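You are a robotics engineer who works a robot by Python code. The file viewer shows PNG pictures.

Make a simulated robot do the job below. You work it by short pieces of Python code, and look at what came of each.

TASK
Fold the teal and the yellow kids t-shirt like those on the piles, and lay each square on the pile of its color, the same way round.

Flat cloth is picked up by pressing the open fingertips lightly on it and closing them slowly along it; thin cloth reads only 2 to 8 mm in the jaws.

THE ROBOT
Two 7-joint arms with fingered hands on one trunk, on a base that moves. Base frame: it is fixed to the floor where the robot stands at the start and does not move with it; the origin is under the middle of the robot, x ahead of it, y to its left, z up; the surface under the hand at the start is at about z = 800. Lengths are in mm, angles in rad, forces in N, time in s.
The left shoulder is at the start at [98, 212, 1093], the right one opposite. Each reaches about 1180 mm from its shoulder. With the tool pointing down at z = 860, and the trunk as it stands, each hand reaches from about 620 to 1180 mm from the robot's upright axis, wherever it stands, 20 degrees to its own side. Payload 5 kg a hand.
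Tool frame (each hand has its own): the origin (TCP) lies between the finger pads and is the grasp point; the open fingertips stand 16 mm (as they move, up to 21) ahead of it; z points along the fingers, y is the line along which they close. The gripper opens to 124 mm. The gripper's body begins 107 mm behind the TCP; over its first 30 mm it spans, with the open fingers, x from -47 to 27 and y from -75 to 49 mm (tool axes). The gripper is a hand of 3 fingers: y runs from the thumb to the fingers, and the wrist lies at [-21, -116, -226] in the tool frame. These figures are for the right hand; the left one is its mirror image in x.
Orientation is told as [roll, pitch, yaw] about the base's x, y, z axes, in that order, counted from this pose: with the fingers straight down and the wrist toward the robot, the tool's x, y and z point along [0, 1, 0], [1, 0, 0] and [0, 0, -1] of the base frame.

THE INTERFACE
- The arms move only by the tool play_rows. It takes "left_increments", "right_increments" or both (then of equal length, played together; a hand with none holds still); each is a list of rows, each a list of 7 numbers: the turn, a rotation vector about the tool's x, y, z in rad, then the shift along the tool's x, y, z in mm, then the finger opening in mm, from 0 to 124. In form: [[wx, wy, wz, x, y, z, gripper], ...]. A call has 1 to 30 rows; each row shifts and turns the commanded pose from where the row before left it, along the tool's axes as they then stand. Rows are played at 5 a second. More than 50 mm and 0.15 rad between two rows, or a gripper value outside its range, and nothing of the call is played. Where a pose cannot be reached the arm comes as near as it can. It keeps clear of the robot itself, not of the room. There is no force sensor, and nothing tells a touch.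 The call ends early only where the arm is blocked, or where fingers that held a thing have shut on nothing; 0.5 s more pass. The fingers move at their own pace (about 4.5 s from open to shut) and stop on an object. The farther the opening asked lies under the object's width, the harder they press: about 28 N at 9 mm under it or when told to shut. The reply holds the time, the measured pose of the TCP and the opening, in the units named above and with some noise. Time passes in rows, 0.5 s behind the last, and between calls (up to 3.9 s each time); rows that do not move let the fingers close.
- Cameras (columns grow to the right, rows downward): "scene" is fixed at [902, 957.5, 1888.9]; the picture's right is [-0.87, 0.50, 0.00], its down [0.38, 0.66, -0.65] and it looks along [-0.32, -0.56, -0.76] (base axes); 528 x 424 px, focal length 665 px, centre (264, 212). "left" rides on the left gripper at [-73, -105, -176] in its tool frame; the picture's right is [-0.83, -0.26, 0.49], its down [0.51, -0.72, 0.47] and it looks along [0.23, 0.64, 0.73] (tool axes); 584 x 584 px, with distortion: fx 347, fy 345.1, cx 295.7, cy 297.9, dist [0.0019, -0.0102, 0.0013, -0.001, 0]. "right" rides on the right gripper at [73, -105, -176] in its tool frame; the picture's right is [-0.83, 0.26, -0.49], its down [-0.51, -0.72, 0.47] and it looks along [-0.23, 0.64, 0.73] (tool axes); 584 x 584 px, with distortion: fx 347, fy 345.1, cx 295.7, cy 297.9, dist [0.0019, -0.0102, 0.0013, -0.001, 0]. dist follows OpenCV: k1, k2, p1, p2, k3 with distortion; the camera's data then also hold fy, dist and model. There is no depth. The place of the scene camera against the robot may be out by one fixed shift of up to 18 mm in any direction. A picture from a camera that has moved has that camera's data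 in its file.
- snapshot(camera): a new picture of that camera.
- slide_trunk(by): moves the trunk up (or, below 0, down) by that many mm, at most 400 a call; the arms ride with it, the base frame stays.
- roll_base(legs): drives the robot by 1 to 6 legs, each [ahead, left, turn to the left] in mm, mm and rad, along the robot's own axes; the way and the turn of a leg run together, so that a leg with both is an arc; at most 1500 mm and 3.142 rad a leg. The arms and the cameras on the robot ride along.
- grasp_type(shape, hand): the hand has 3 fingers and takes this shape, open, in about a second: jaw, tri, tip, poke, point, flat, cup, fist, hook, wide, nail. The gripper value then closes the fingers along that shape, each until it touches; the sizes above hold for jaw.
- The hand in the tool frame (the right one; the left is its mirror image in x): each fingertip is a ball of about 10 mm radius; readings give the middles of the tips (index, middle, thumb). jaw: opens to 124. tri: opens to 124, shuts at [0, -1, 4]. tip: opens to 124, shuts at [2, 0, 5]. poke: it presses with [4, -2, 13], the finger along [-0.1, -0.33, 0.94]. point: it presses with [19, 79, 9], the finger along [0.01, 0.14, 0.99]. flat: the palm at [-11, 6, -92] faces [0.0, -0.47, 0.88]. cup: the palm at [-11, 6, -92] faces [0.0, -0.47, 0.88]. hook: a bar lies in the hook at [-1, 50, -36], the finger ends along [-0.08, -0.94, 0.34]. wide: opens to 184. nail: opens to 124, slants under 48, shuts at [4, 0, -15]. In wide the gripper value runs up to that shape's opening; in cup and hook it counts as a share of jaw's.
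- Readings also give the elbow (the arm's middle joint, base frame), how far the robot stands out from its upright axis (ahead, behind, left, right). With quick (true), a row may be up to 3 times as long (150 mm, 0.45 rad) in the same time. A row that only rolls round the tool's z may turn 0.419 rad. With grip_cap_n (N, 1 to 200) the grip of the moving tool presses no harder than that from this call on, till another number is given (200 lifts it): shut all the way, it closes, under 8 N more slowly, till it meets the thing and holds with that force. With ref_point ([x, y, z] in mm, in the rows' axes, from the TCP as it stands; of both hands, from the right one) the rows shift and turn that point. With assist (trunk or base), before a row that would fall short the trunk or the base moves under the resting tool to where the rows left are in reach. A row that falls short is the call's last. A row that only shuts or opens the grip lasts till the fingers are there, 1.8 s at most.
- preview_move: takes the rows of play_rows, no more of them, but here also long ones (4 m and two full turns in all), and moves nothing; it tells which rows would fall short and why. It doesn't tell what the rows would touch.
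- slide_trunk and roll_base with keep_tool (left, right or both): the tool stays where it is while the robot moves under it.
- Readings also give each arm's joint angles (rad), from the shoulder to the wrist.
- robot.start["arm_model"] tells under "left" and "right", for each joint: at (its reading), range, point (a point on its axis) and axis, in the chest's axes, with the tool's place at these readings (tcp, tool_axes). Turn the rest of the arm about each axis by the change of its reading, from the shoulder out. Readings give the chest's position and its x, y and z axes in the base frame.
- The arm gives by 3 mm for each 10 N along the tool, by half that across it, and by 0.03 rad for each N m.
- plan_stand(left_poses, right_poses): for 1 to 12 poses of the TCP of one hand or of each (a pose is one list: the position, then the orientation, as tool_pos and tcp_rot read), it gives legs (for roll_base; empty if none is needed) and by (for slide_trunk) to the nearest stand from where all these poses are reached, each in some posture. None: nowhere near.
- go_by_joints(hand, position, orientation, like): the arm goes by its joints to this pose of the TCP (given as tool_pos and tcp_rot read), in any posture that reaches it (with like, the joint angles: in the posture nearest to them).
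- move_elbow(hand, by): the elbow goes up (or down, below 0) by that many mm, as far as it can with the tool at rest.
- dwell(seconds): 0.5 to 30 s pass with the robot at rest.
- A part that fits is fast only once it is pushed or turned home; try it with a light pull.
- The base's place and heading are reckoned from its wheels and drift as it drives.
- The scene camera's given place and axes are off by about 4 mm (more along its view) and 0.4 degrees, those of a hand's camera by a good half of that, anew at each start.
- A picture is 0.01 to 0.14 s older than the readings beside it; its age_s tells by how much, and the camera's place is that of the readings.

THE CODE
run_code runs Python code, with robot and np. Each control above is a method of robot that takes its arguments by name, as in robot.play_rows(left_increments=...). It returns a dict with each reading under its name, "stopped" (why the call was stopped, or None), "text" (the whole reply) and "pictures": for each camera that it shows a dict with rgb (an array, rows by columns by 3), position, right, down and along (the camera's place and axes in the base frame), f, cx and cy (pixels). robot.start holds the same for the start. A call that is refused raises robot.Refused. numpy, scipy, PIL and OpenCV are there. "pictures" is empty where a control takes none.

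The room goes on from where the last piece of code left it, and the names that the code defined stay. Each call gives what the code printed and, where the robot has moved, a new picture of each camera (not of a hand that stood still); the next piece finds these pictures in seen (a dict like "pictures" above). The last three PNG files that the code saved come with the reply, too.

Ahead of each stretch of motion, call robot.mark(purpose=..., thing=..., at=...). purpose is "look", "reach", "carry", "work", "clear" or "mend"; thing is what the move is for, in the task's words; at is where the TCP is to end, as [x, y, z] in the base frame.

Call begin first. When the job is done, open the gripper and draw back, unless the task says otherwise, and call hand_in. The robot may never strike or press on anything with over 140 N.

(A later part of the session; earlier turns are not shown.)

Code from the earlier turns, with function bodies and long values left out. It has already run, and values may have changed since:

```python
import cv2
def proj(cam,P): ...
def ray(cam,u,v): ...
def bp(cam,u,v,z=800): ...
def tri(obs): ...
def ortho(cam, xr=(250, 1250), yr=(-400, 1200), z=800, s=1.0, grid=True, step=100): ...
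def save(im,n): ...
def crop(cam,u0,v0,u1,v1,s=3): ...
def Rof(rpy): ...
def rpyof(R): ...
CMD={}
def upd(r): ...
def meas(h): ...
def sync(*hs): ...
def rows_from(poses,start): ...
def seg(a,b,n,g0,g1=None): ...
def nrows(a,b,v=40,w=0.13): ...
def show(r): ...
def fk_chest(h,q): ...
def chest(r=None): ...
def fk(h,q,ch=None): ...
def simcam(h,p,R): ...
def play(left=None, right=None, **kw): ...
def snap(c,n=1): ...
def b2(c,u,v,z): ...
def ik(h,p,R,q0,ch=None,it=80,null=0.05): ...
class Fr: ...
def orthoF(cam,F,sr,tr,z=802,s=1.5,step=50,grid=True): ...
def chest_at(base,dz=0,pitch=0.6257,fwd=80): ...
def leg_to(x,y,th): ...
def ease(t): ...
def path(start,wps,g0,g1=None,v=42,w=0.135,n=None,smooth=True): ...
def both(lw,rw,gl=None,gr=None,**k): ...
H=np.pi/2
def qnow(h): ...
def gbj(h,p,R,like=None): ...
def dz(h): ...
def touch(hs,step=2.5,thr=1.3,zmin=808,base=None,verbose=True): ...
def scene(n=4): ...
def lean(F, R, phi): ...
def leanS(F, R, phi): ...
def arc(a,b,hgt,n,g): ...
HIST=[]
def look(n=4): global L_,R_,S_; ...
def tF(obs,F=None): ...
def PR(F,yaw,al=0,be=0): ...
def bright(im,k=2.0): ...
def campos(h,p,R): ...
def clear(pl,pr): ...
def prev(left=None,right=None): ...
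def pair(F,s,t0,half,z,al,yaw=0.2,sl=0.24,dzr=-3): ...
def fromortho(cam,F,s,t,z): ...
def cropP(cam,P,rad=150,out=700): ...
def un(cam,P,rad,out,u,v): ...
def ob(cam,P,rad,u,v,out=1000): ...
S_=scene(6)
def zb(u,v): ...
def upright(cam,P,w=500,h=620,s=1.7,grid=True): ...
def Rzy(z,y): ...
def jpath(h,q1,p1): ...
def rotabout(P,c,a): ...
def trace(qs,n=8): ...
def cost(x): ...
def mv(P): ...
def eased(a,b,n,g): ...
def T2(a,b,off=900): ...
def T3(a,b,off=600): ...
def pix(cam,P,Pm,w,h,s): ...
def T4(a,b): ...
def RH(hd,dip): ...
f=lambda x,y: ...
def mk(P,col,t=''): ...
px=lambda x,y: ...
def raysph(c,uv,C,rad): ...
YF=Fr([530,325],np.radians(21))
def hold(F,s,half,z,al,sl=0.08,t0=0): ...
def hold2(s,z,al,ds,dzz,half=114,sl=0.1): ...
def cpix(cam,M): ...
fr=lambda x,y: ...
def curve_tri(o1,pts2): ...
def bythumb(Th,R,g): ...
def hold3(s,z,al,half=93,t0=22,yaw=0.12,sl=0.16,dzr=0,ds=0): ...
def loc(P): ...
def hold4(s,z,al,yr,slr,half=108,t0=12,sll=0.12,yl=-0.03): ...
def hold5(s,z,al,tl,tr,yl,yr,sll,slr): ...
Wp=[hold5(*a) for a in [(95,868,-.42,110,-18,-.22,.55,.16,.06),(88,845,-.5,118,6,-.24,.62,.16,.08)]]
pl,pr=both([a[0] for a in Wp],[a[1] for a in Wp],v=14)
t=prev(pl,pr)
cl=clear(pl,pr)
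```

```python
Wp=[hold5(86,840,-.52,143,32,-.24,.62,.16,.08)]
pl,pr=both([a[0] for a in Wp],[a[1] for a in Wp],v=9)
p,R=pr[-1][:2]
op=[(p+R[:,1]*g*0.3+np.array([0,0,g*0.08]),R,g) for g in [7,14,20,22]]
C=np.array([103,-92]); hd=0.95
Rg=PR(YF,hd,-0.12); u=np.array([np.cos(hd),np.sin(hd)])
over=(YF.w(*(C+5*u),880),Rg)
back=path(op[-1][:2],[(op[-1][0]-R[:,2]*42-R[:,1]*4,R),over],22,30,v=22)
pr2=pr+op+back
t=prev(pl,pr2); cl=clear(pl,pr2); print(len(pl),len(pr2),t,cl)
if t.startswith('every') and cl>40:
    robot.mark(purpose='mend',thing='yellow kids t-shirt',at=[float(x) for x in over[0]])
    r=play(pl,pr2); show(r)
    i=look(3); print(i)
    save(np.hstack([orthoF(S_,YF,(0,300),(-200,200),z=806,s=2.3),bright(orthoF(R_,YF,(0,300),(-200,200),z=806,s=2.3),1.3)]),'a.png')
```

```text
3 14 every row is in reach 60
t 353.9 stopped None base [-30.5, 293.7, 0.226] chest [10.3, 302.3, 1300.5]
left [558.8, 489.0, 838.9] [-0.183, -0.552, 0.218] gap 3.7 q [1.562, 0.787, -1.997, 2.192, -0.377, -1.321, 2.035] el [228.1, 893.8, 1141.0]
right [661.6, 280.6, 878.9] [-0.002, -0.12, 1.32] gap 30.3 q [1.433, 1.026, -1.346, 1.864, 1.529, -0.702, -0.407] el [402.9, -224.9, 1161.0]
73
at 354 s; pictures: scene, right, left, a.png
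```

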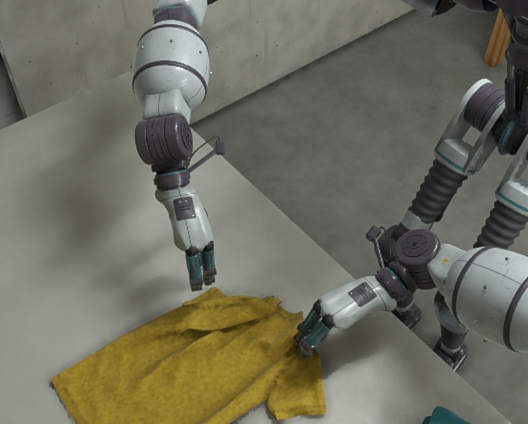

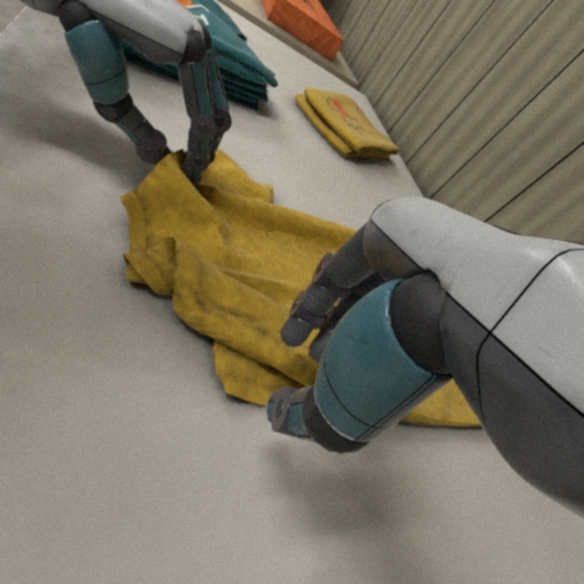

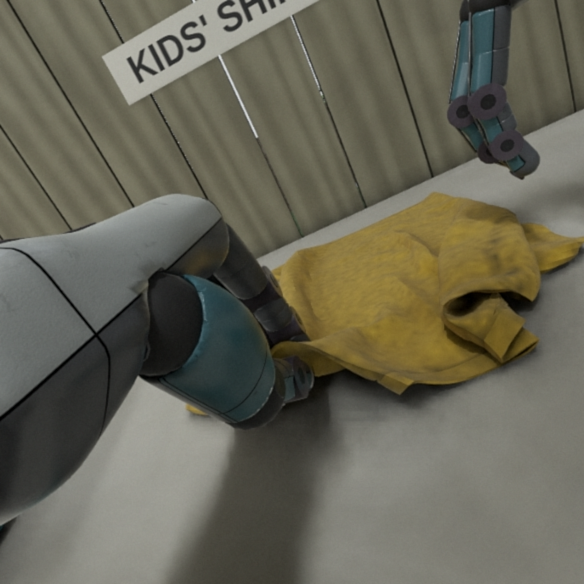

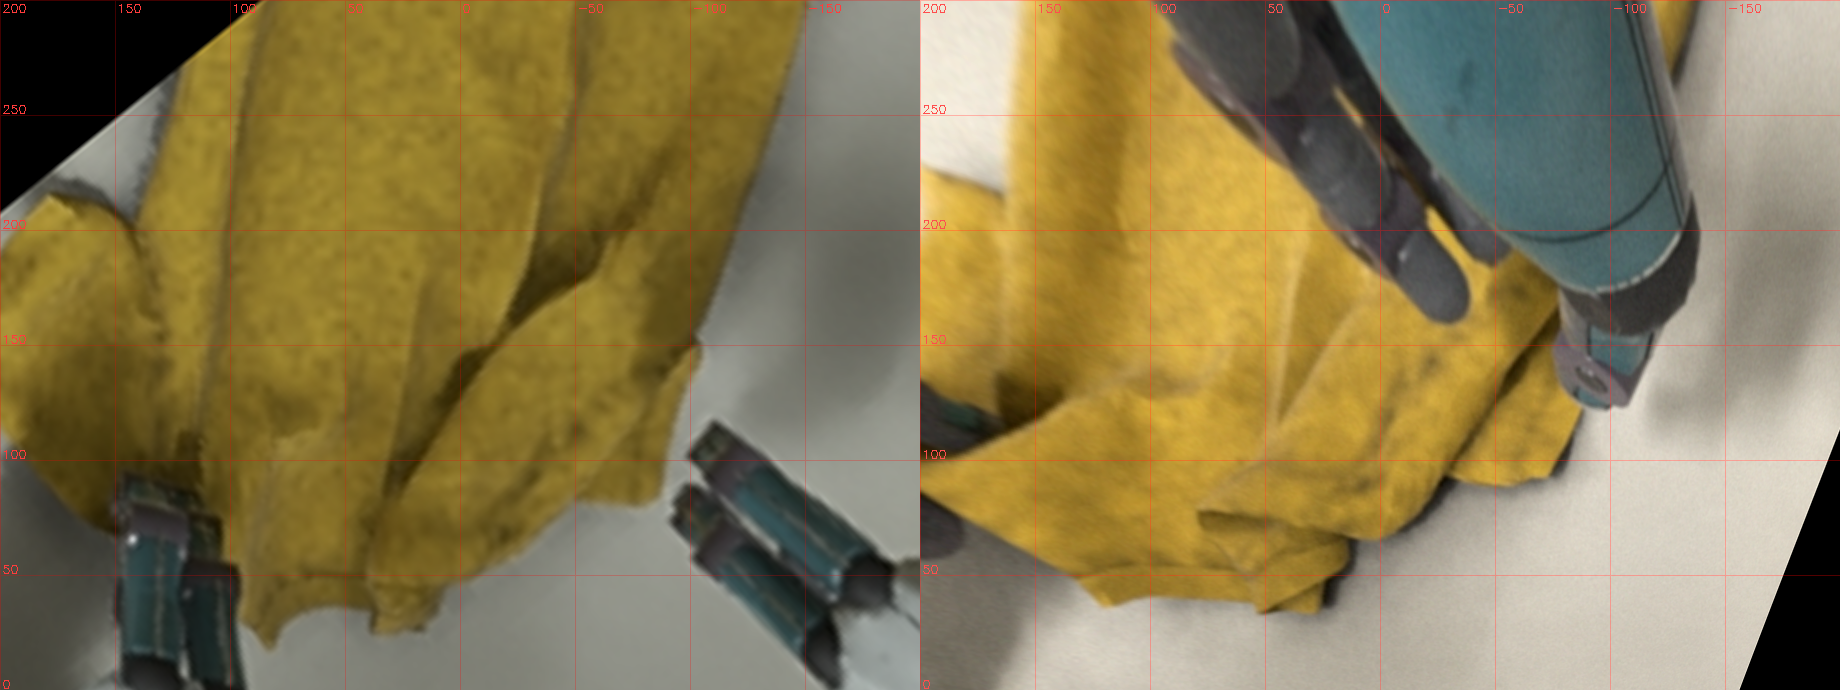

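```python
i=look(6)
a,M=cropP(S_,YF.w(110,-60,812),rad=80,out=800); fs=cpix(S_,M)
b,M2=cropP(R_,YF.w(110,-60,812),rad=80,out=800); fr=cpix(R_,M2)
c,M3=cropP(L_,YF.w(110,-60,812),rad=80,out=800); fl=cpix(L_,M3)
save(bright(np.hstack([a,b]),1.5),'a.png'); save(bright(c,1.5),'b.png')
print(loc(R_['position']),loc(L_['position']))
```

```text
[ -26. -149. 1041.] [-106.  130.  942.]
at 354 s; pictures: a.png, b.png
```

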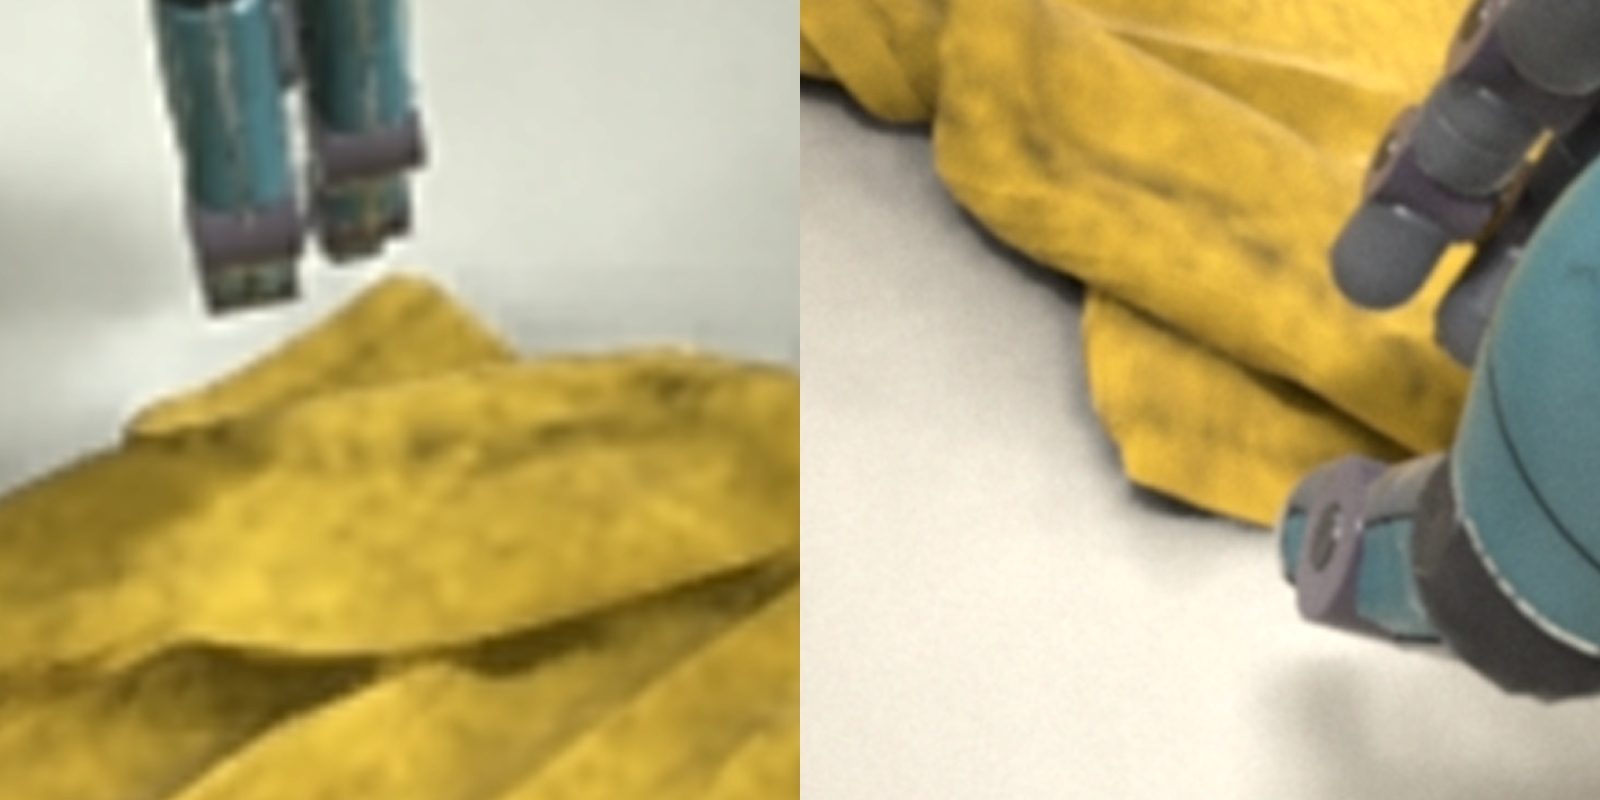

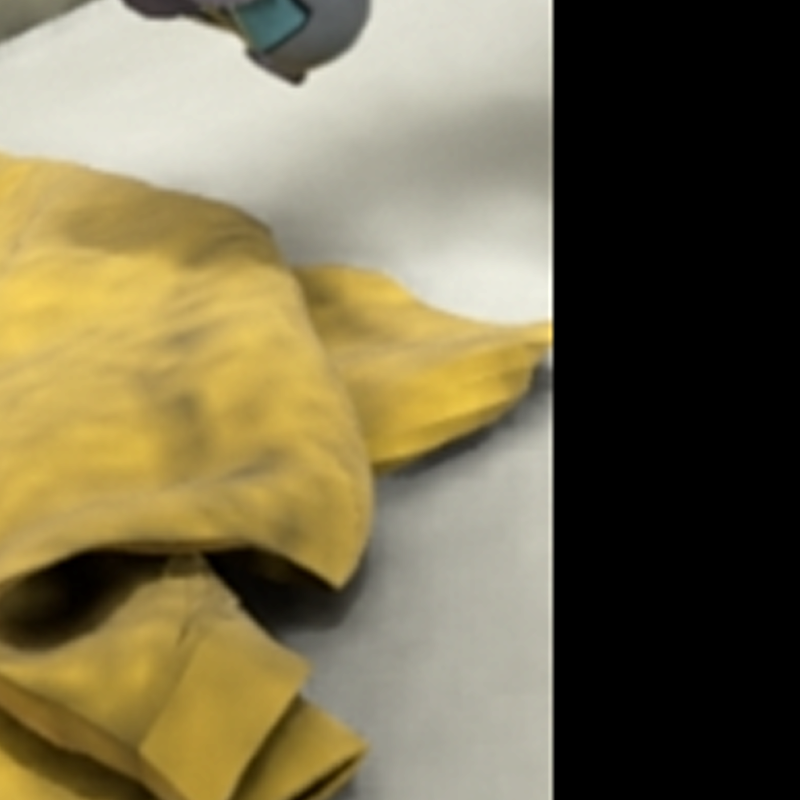

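```python
print(tF([fl(555,325),fr(328,478),fs(395,275)],YF),tF([fl(555,325),fr(328,478)],YF),tF([fr(328,478),fs(395,275)],YF))
for z in [810,816,822]: print(z,loc(bp(*fr(328,478),z)),loc(bp(*fr(285,288),z)),loc(bp(*fr(620,452),z)))
C=YF.l(bp(*fr(328,478),816)); print(C)
hd=0.95; u=np.array([np.cos(hd),np.sin(hd)])
W=[(YF.w(*(C-3*u),845),PR(YF,hd,-0.2)),(YF.w(*(C-1*u),828),PR(YF,hd,-0.2)),(YF.w(*(C+14*u),824.5),PR(YF,hd,-0.13))]
ps=path(CMD['right'],W[:1],30,28,v=18)+path(W[0],W[1:],28,v=8)+[(YF.w(*(C+14*u),822.5),PR(YF,hd,-0.09),28)]
print(len(ps),prev(right=ps))
robot.mark(purpose='reach',thing='yellow kids t-shirt',at=[float(x) for x in ps[-1][0]])
r=play(right=ps); print(dz('right'),r['right_finger_gap'])
if dz('right')<1.5: r=touch(['right'],step=2,thr=1.5,zmin=815)
i=look(4)
b,M2=cropP(R_,YF.w(100,-70,812),rad=80,out=800); fr=cpix(R_,M2)
c,M3=cropP(L_,YF.w(100,-70,812),rad=80,out=800)
save(bright(np.hstack([c,b]),1.5),'a.png')
```

```text
(array([ 89.8, -76.6, 820.2]), array([3.4, 3.8, 1.9])) (array([ 89. , -75.3, 820.2]), array([3.4, 3.4])) (array([ 88.1, -78. , 818. ]), array([2., 2.]))
810 [ 91. -74. 810.] [ 91. -31. 810.] [164. -78. 810.]
816 [ 88. -76. 816.] [ 88. -34. 816.] [159. -80. 816.]
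822 [ 85. -78. 822.] [ 85. -37. 822.] [154. -82. 822.]
[ 87.69724443 -75.90486667]
9 every row is in reach
-0.39999999999997726 28.1
[('right', np.float64(820.5), np.float64(1.6), 27.8, [-0.003, -0.091])]
at 357 s; pictures: scene, right, a.png
```

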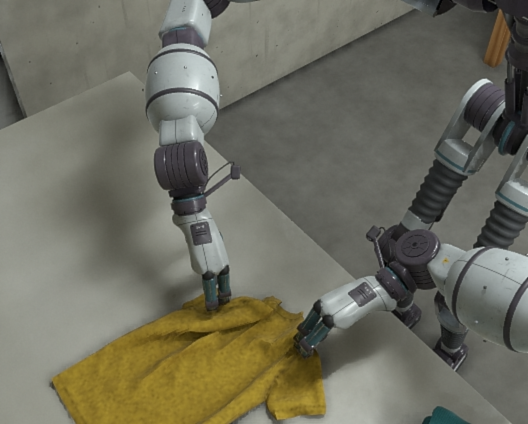

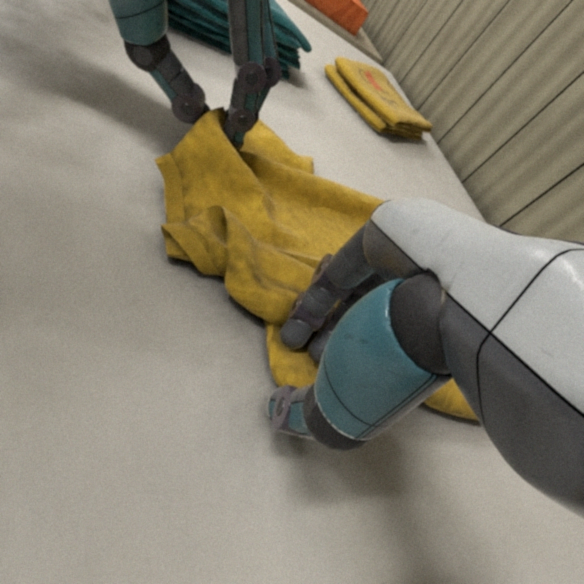

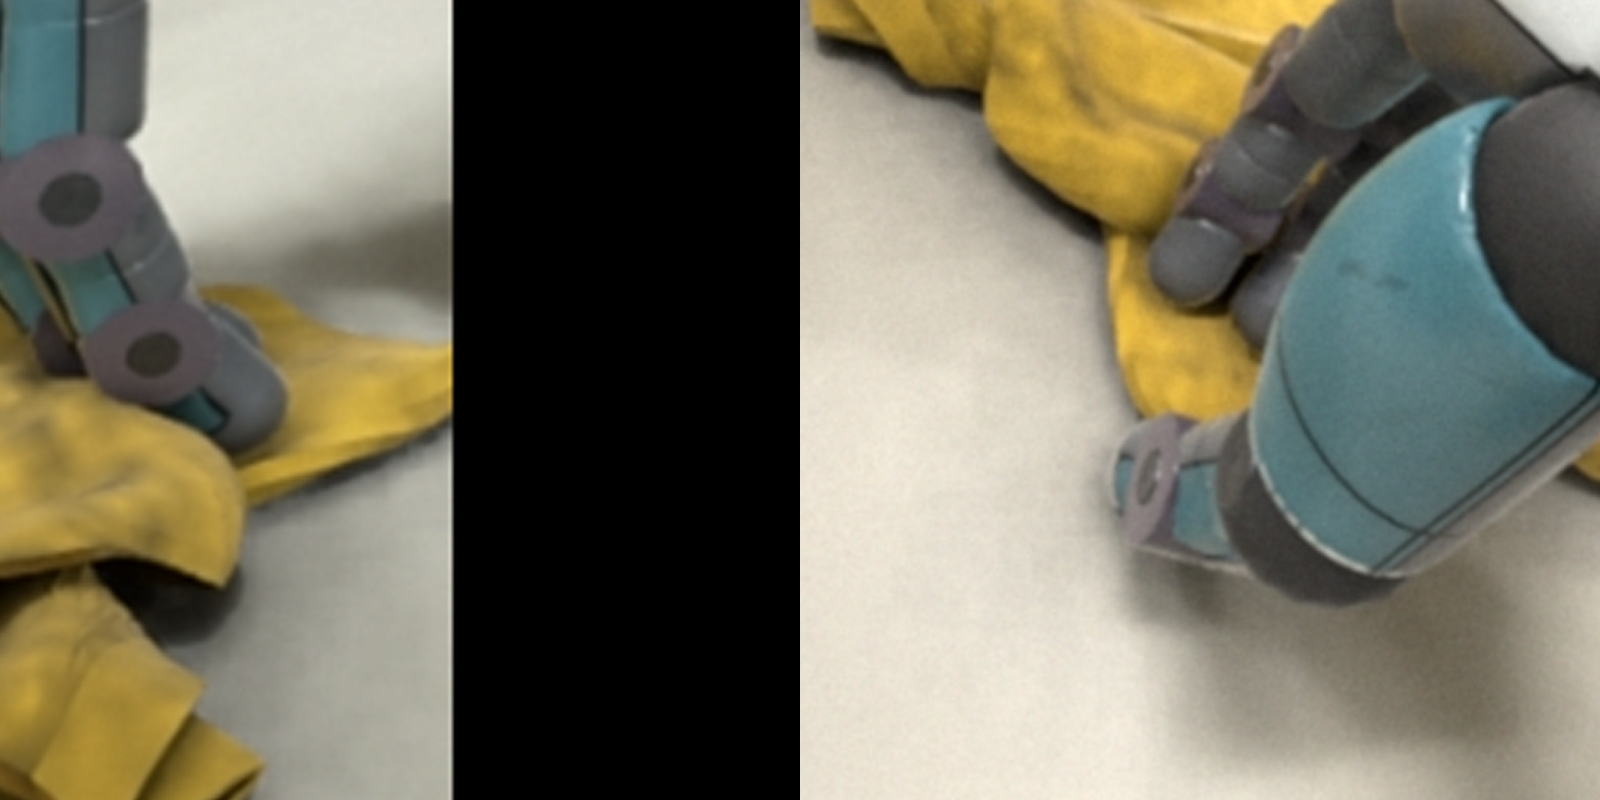

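```python
p,R=CMD['right']; uw=np.r_[YF.u*u[0]+YF.v*u[1],0]
ps=seg((p,R),(p+13*uw+[0,0,-1],PR(YF,hd,-0.16)),7,28,0)
ps+= [ps[-1]]*2
r=play(right=ps); print(dz('right'),r['right_finger_gap'],r['right_fingertips'],r['stopped'])
i=look(4)
b,M2=cropP(R_,YF.w(100,-70,812),rad=80,out=800); fr=cpix(R_,M2)
c,M3=cropP(L_,YF.w(100,-60,812),rad=80,out=800)
save(bright(np.hstack([c,b]),1.5),'a.png')
```

```text
-0.2999999999999545 4.8 [[10.9, 10.5, 3.2], [-14.7, 8.0, 3.9], [1.1, -5.8, 1.6]] None
at 359 s; pictures: scene, right, a.png
```

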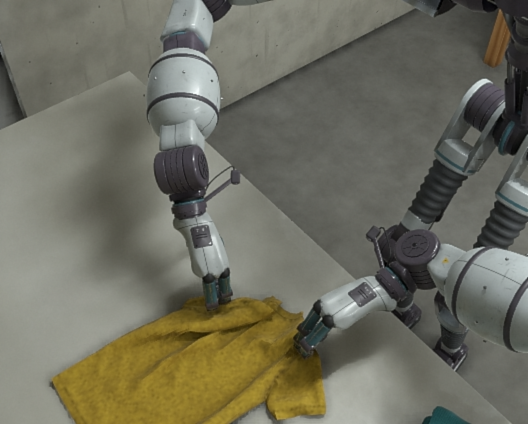

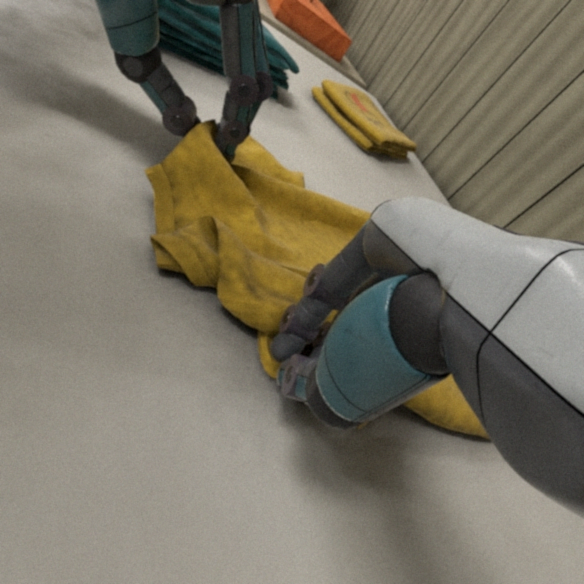

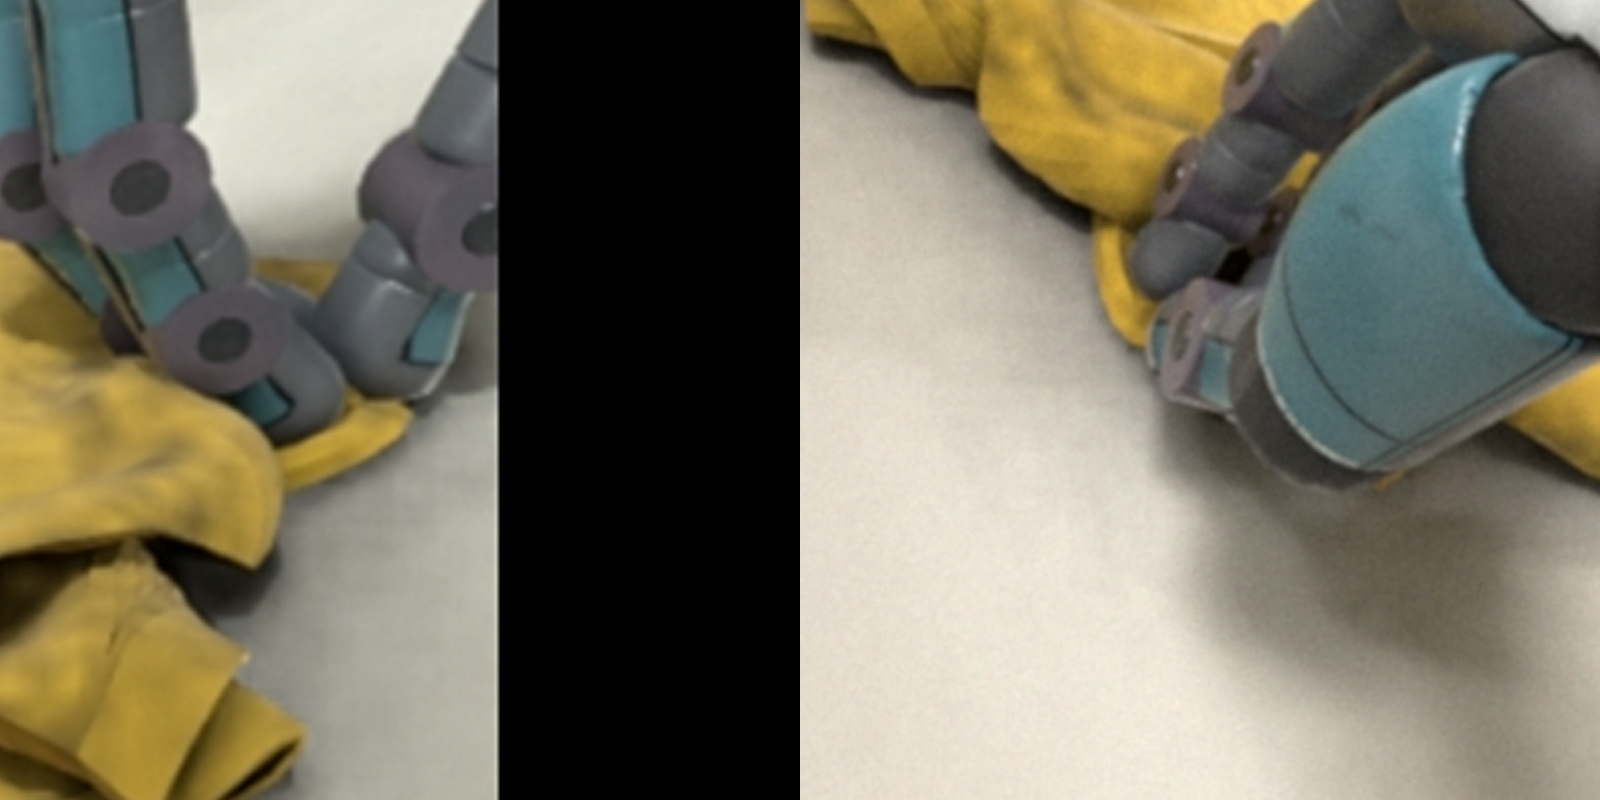

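```python
p,R=CMD['right']; print(loc(p))
w=(YF.w(85,-110,838),PR(YF,1.0,-0.25))
ps=path((p,R),[(p+[0,0,8]-6*uw,R),w],0,v=14)
robot.mark(purpose='work',thing='yellow kids t-shirt',at=[float(x) for x in w[0]])
r=play(right=ps); print(r['right_finger_gap'],r['right_fingertips'],r['stopped'])
i=look(3)
save(np.hstack([orthoF(S_,YF,(0,300),(-200,200),z=806,s=2.3),bright(orthoF(R_,YF,(0,300),(-200,200),z=806,s=2.3),1.3)]),'a.png')
```

```text
[103. -54. 820.]
2.6 [[10.1, 9.6, 4.7], [-14.7, 8.0, 3.9], [-0.4, -5.2, 1.5]] None
at 361 s; pictures: scene, right, a.png
```

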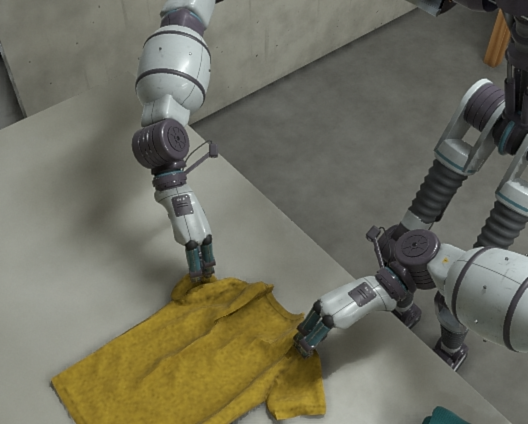

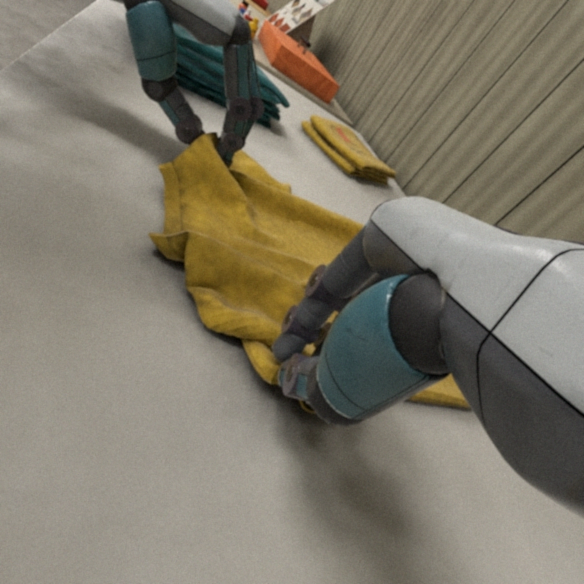

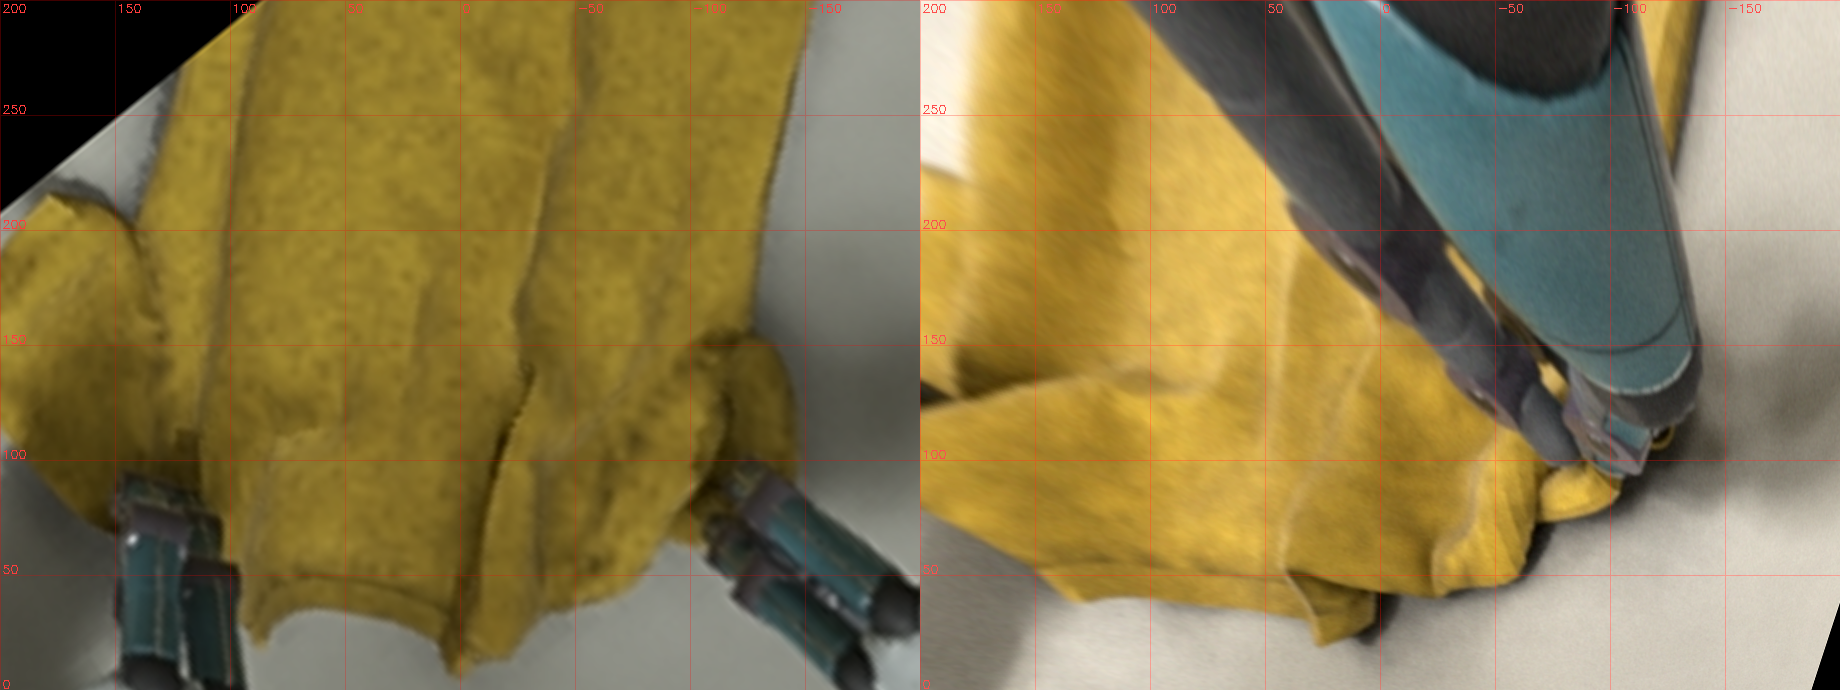

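```python
lw=[(YF.w(38,130,834),lean(YF,PR(YF,-0.1,-0.55),0.12))]
rw=[(YF.w(86,-170,842),PR(YF,1.1,-0.3)),(YF.w(92,-212,834),PR(YF,1.15,-0.35))]
pl,pr=both(lw,rw,v=14)
t=prev(pl,pr); print(len(pl),t,clear(pl,pr))
robot.mark(purpose='work',thing='yellow kids t-shirt',at=[float(x) for x in rw[-1][0]])
r=play(pl,pr); show(r)
i=look(3)
save(orthoF(S_,YF,(-60,520),(-300,300),z=806,s=1.7),'a.png')
save(np.hstack([orthoF(L_,YF,(-60,540),(-300,300),z=808,s=1.4),orthoF(R_,YF,(-60,540),(-300,300),z=808,s=1.4)]),'b.png')
```

```text
8 every row is in reach 209
t 363.1 stopped None base [-30.5, 293.7, 0.226] chest [10.3, 302.3, 1300.0]
left [518.2, 459.3, 833.9] [-0.147, -0.553, 0.342] gap 3.7 q [1.471, 0.679, -1.97, 2.243, -0.367, -1.63, 2.004] el [251.0, 857.0, 1096.0]
right [692.5, 159.1, 833.7] [0.006, -0.346, 1.513] gap 2.2 q [1.159, 1.101, -1.098, 1.571, 2.244, -0.843, -1.382] el [347.1, -259.8, 1127.8]
at 364 s; pictures: scene, right, left, a.png, b.png
```

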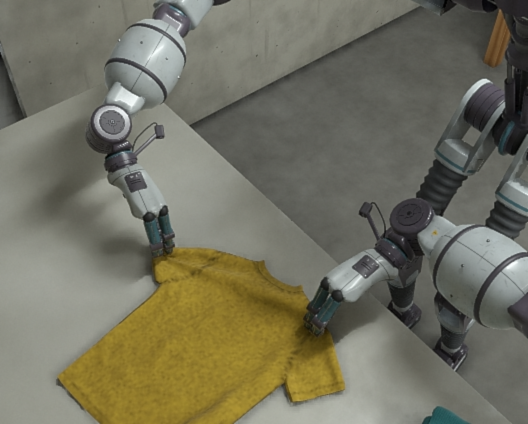

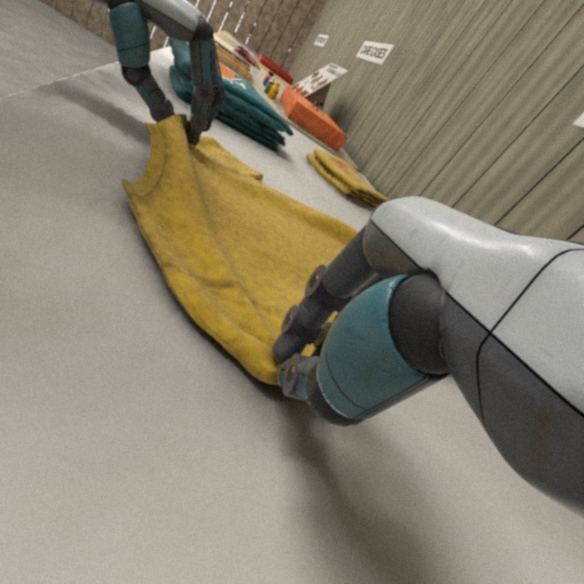

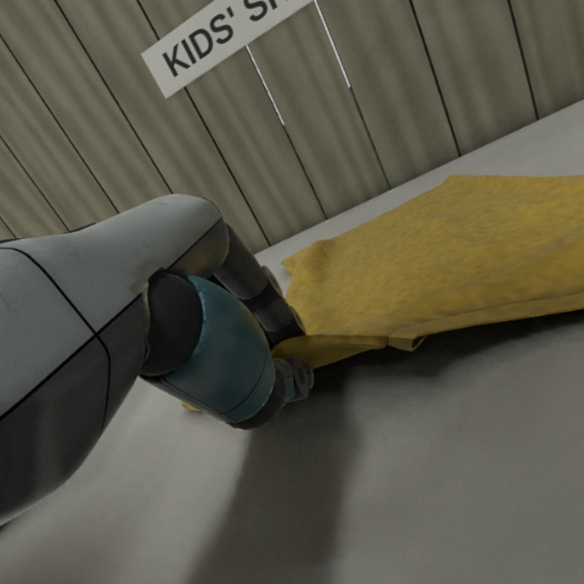

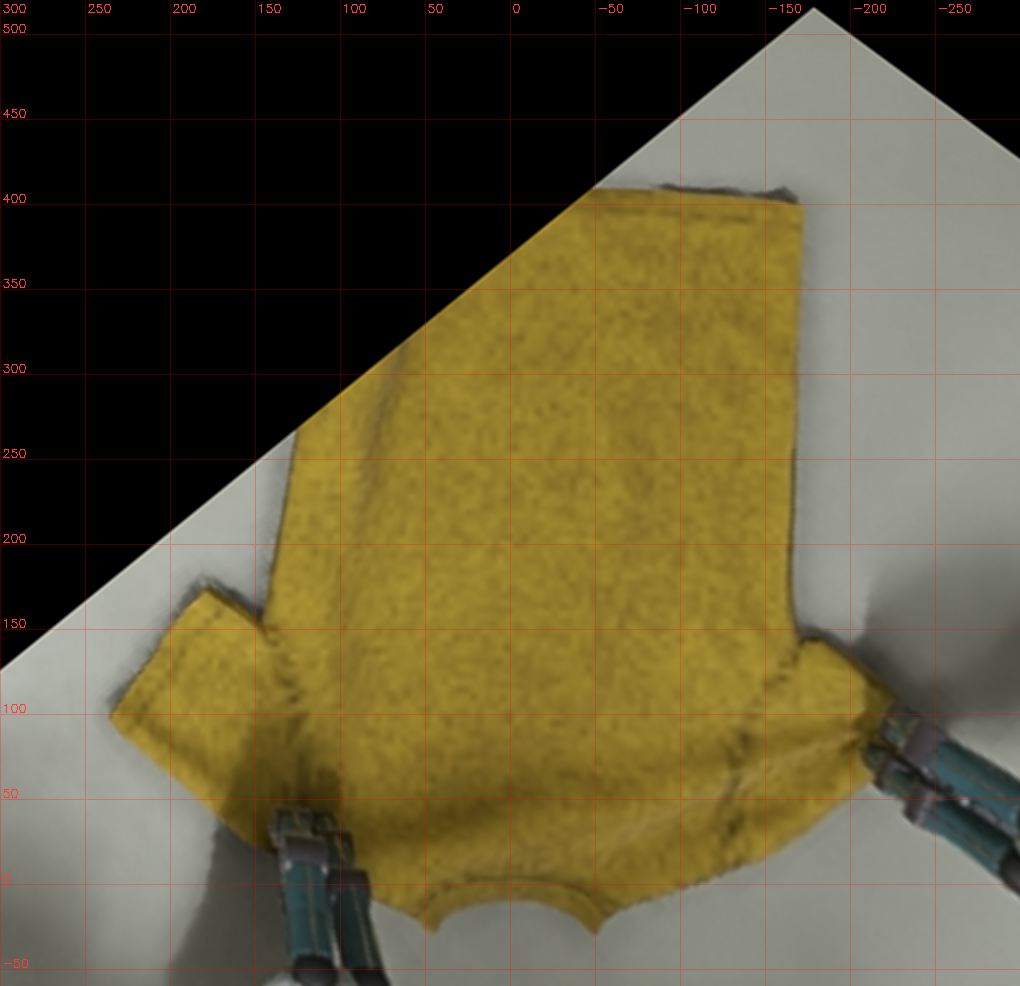

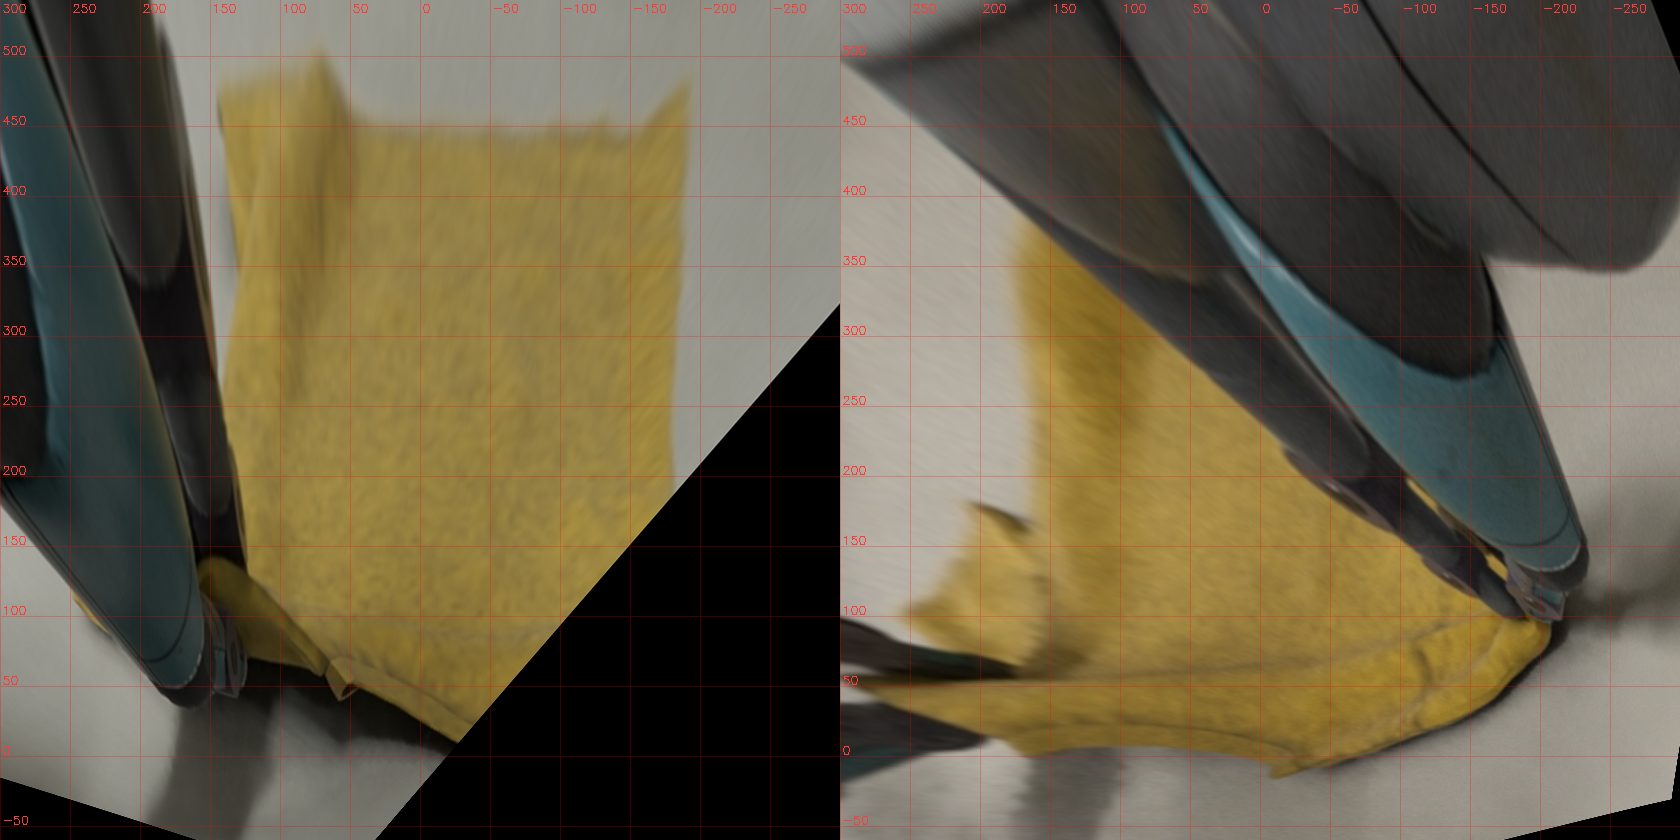

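```python
def tryq(h,p,R,q0=None,ch=None):
    q,e,pts=ik(h,p,R,qnow(h) if q0 is None else q0,ch,it=150)
    return np.round(q,2),round(e,1)
tests=[('left',YF.w(395,115,824),PR(YF,-1.3,-0.1)),('left',YF.w(395,160,824),PR(YF,-1.3,-0.1)),
('left',YF.w(385,-160,824),PR(YF,-H,0.03)),('left',YF.w(385,-160,824),PR(YF,-1.2,0.03)),('left',YF.w(385,-30,828),PR(YF,-H,-0.4)),
('right',YF.w(385,160,822),PR(YF,H,0.03)),('right',YF.w(385,160,822),PR(YF,1.2,0.03)),('right',YF.w(385,20,826),PR(YF,H,-0.4)),
('left',YF.w(125,200,824),PR(YF,-2.1,-0.1)),('left',YF.w(125,-20,835),PR(YF,-2.1,0.4)),('right',YF.w(92,40,835),PR(YF,1.15,0.4))]
for h,p,R in tests: print(h,loc(p),tryq(h,p,R))
```

```text
left [395. 115. 824.] (array([ 1.94,  0.28, -2.38,  0.83, -0.03,  0.64,  1.68]), np.float64(0.7))
left [395. 160. 824.] (array([ 1.95,  0.34, -2.39,  0.86, -0.02,  0.66,  1.63]), np.float64(0.8))
left [ 385. -160.  824.] (array([ 1.66, -0.3 , -1.46,  0.03, -1.13,  1.09,  1.81]), np.float64(77.3))
left [ 385. -160.  824.] (array([ 1.63, -0.18, -1.4 ,  0.33, -1.47,  0.86,  2.4 ]), np.float64(40.1))
left [385. -30. 828.] (array([ 1.59, -0.03, -1.1 ,  0.14, -0.98,  1.16,  1.45]), np.float64(4.9))
right [385. 160. 822.] (array([ 1.65, -0.21, -0.76,  0.1 ,  1.3 , -1.3 , -1.58]), np.float64(29.1))
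right [385. 160. 822.] (array([ 1.59, -0.01, -1.19,  0.52,  1.58, -1.05, -1.02]), np.float64(0.2))
right [385.  20. 826.] (array([ 1.45,  0.09, -0.48,  0.44,  1.49, -1.5 , -1.7 ]), np.float64(56.8))
left [125. 200. 824.] (array([ 1.98,  0.68, -2.17,  1.55, -0.59,  0.86,  1.43]), np.float64(0.8))
left [125. -20. 835.] (array([ 2.26, -0.06, -2.54,  1.43, -0.56,  0.6 ,  1.93]), np.float64(0.6))
right [ 92.  40. 835.] (array([ 1.55,  0.6 , -1.47,  1.75,  1.25, -1.26, -0.15]), np.float64(0.0))
at 364 s; pictures: none, as the robot has not moved
```

```python
p,R=CMD['left']
op=[(p+R[:,1]*g*0.25+np.array([0,0,0.0]),R,g) for g in [7,14,20,22]]
hov=(YF.w(370,150,1125),PR(YF,-1.25,-0.1))
back=path(op[-1][:2],[(op[-1][0]-R[:,2]*26-np.r_[YF.u,0]*24-[0,0,8],R),(YF.w(20,140,915),lean(YF,PR(YF,-0.3,-0.4),0.1)),(YF.w(190,150,1040),PR(YF,-0.8,-0.2)),hov],22,30,v=36)
ps=op+back
t=prev(left=ps); print(len(ps),t)
print([loc(a[0]) for a in back[:4]])
```

```text
19 every row is in reach
[array([  6., 134., 848.]), array([  9., 136., 875.]), array([ 19., 140., 912.]), array([ 33., 143., 937.])]
at 364 s; pictures: scene
```

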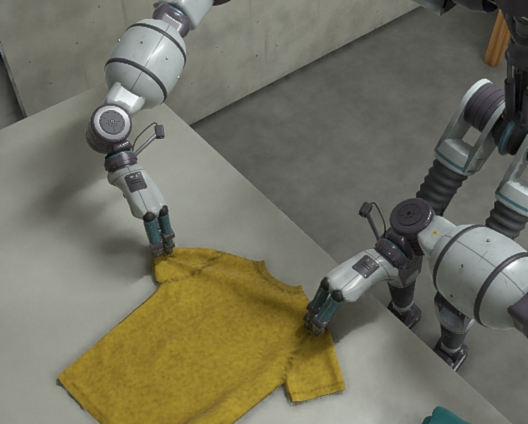

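```python
out1=(op[-1][0]-R[:,2]*22-np.r_[YF.u,0]*28-[0,0,8],R)
b1=seg(op[-1][:2],out1,3,22,24)
b2=path(out1,[(YF.w(8,138,905),lean(YF,PR(YF,-0.3,-0.4),0.1)),(YF.w(190,150,1040),PR(YF,-0.8,-0.2)),hov],24,30,v=40)
ps=op+b1+b2
robot.mark(purpose='clear',thing='yellow kids t-shirt',at=[float(x) for x in out1[0]])
r=play(left=op+b1)
robot.mark(purpose='reach',thing='yellow kids t-shirt',at=[float(x) for x in hov[0]-[0,0,200]])
r=play(left=b2); show(r)
i=look(3); iA=i
r=upd(robot.slide_trunk(by=-200,keep_tool='right')); show(r); sync('left'); print('right off',np.array(r['right_tool_pos'])-CMD['right'][0])
i=look(4)
save(orthoF(S_,YF,(-60,520),(-300,300),z=806,s=1.5),'a.png')
save(np.hstack([orthoF(HIST[iA][1],YF,(100,520),(-220,260),z=808,s=2),orthoF(L_,YF,(100,520),(-220,260),z=808,s=2)]),'b.png')
```

```text
t 369.2 stopped None base [-30.7, 293.7, 0.226] chest [8.3, 302.8, 1301.5]
left [820.5, 597.6, 1124.5] [-0.004, -0.105, -0.886] gap 28.9 q [2.091, 0.602, -1.73, 1.203, 2.157, -0.913, -0.688] el [325.8, 841.0, 1345.9]
right [691.8, 159.7, 835.0] [-0.002, -0.351, 1.515] gap 2.2 q [1.15, 1.1, -1.094, 1.569, 2.251, -0.84, -1.393] el [346.1, -260.2, 1129.1]
t 372.9 stopped None base [-30.6, 293.7, 0.226] chest [51.8, 312.1, 1104.4]
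left [822.3, 596.9, 923.8] [-0.009, -0.105, -0.885] gap 28.9 q [1.826, 0.546, -0.82, 1.365, 1.47, -1.347, -0.478] el [361.0, 833.1, 963.0]
right [692.4, 159.2, 834.5] [-0.002, -0.349, 1.513] gap 2.2 q [1.511, 1.286, -0.942, 1.857, 2.204, -0.939, -1.051] el [352.9, -299.0, 1005.9]
right off [ 0.53659546 -0.85080094  0.5       ]
at 373 s; pictures: scene, left, a.png, b.png
```

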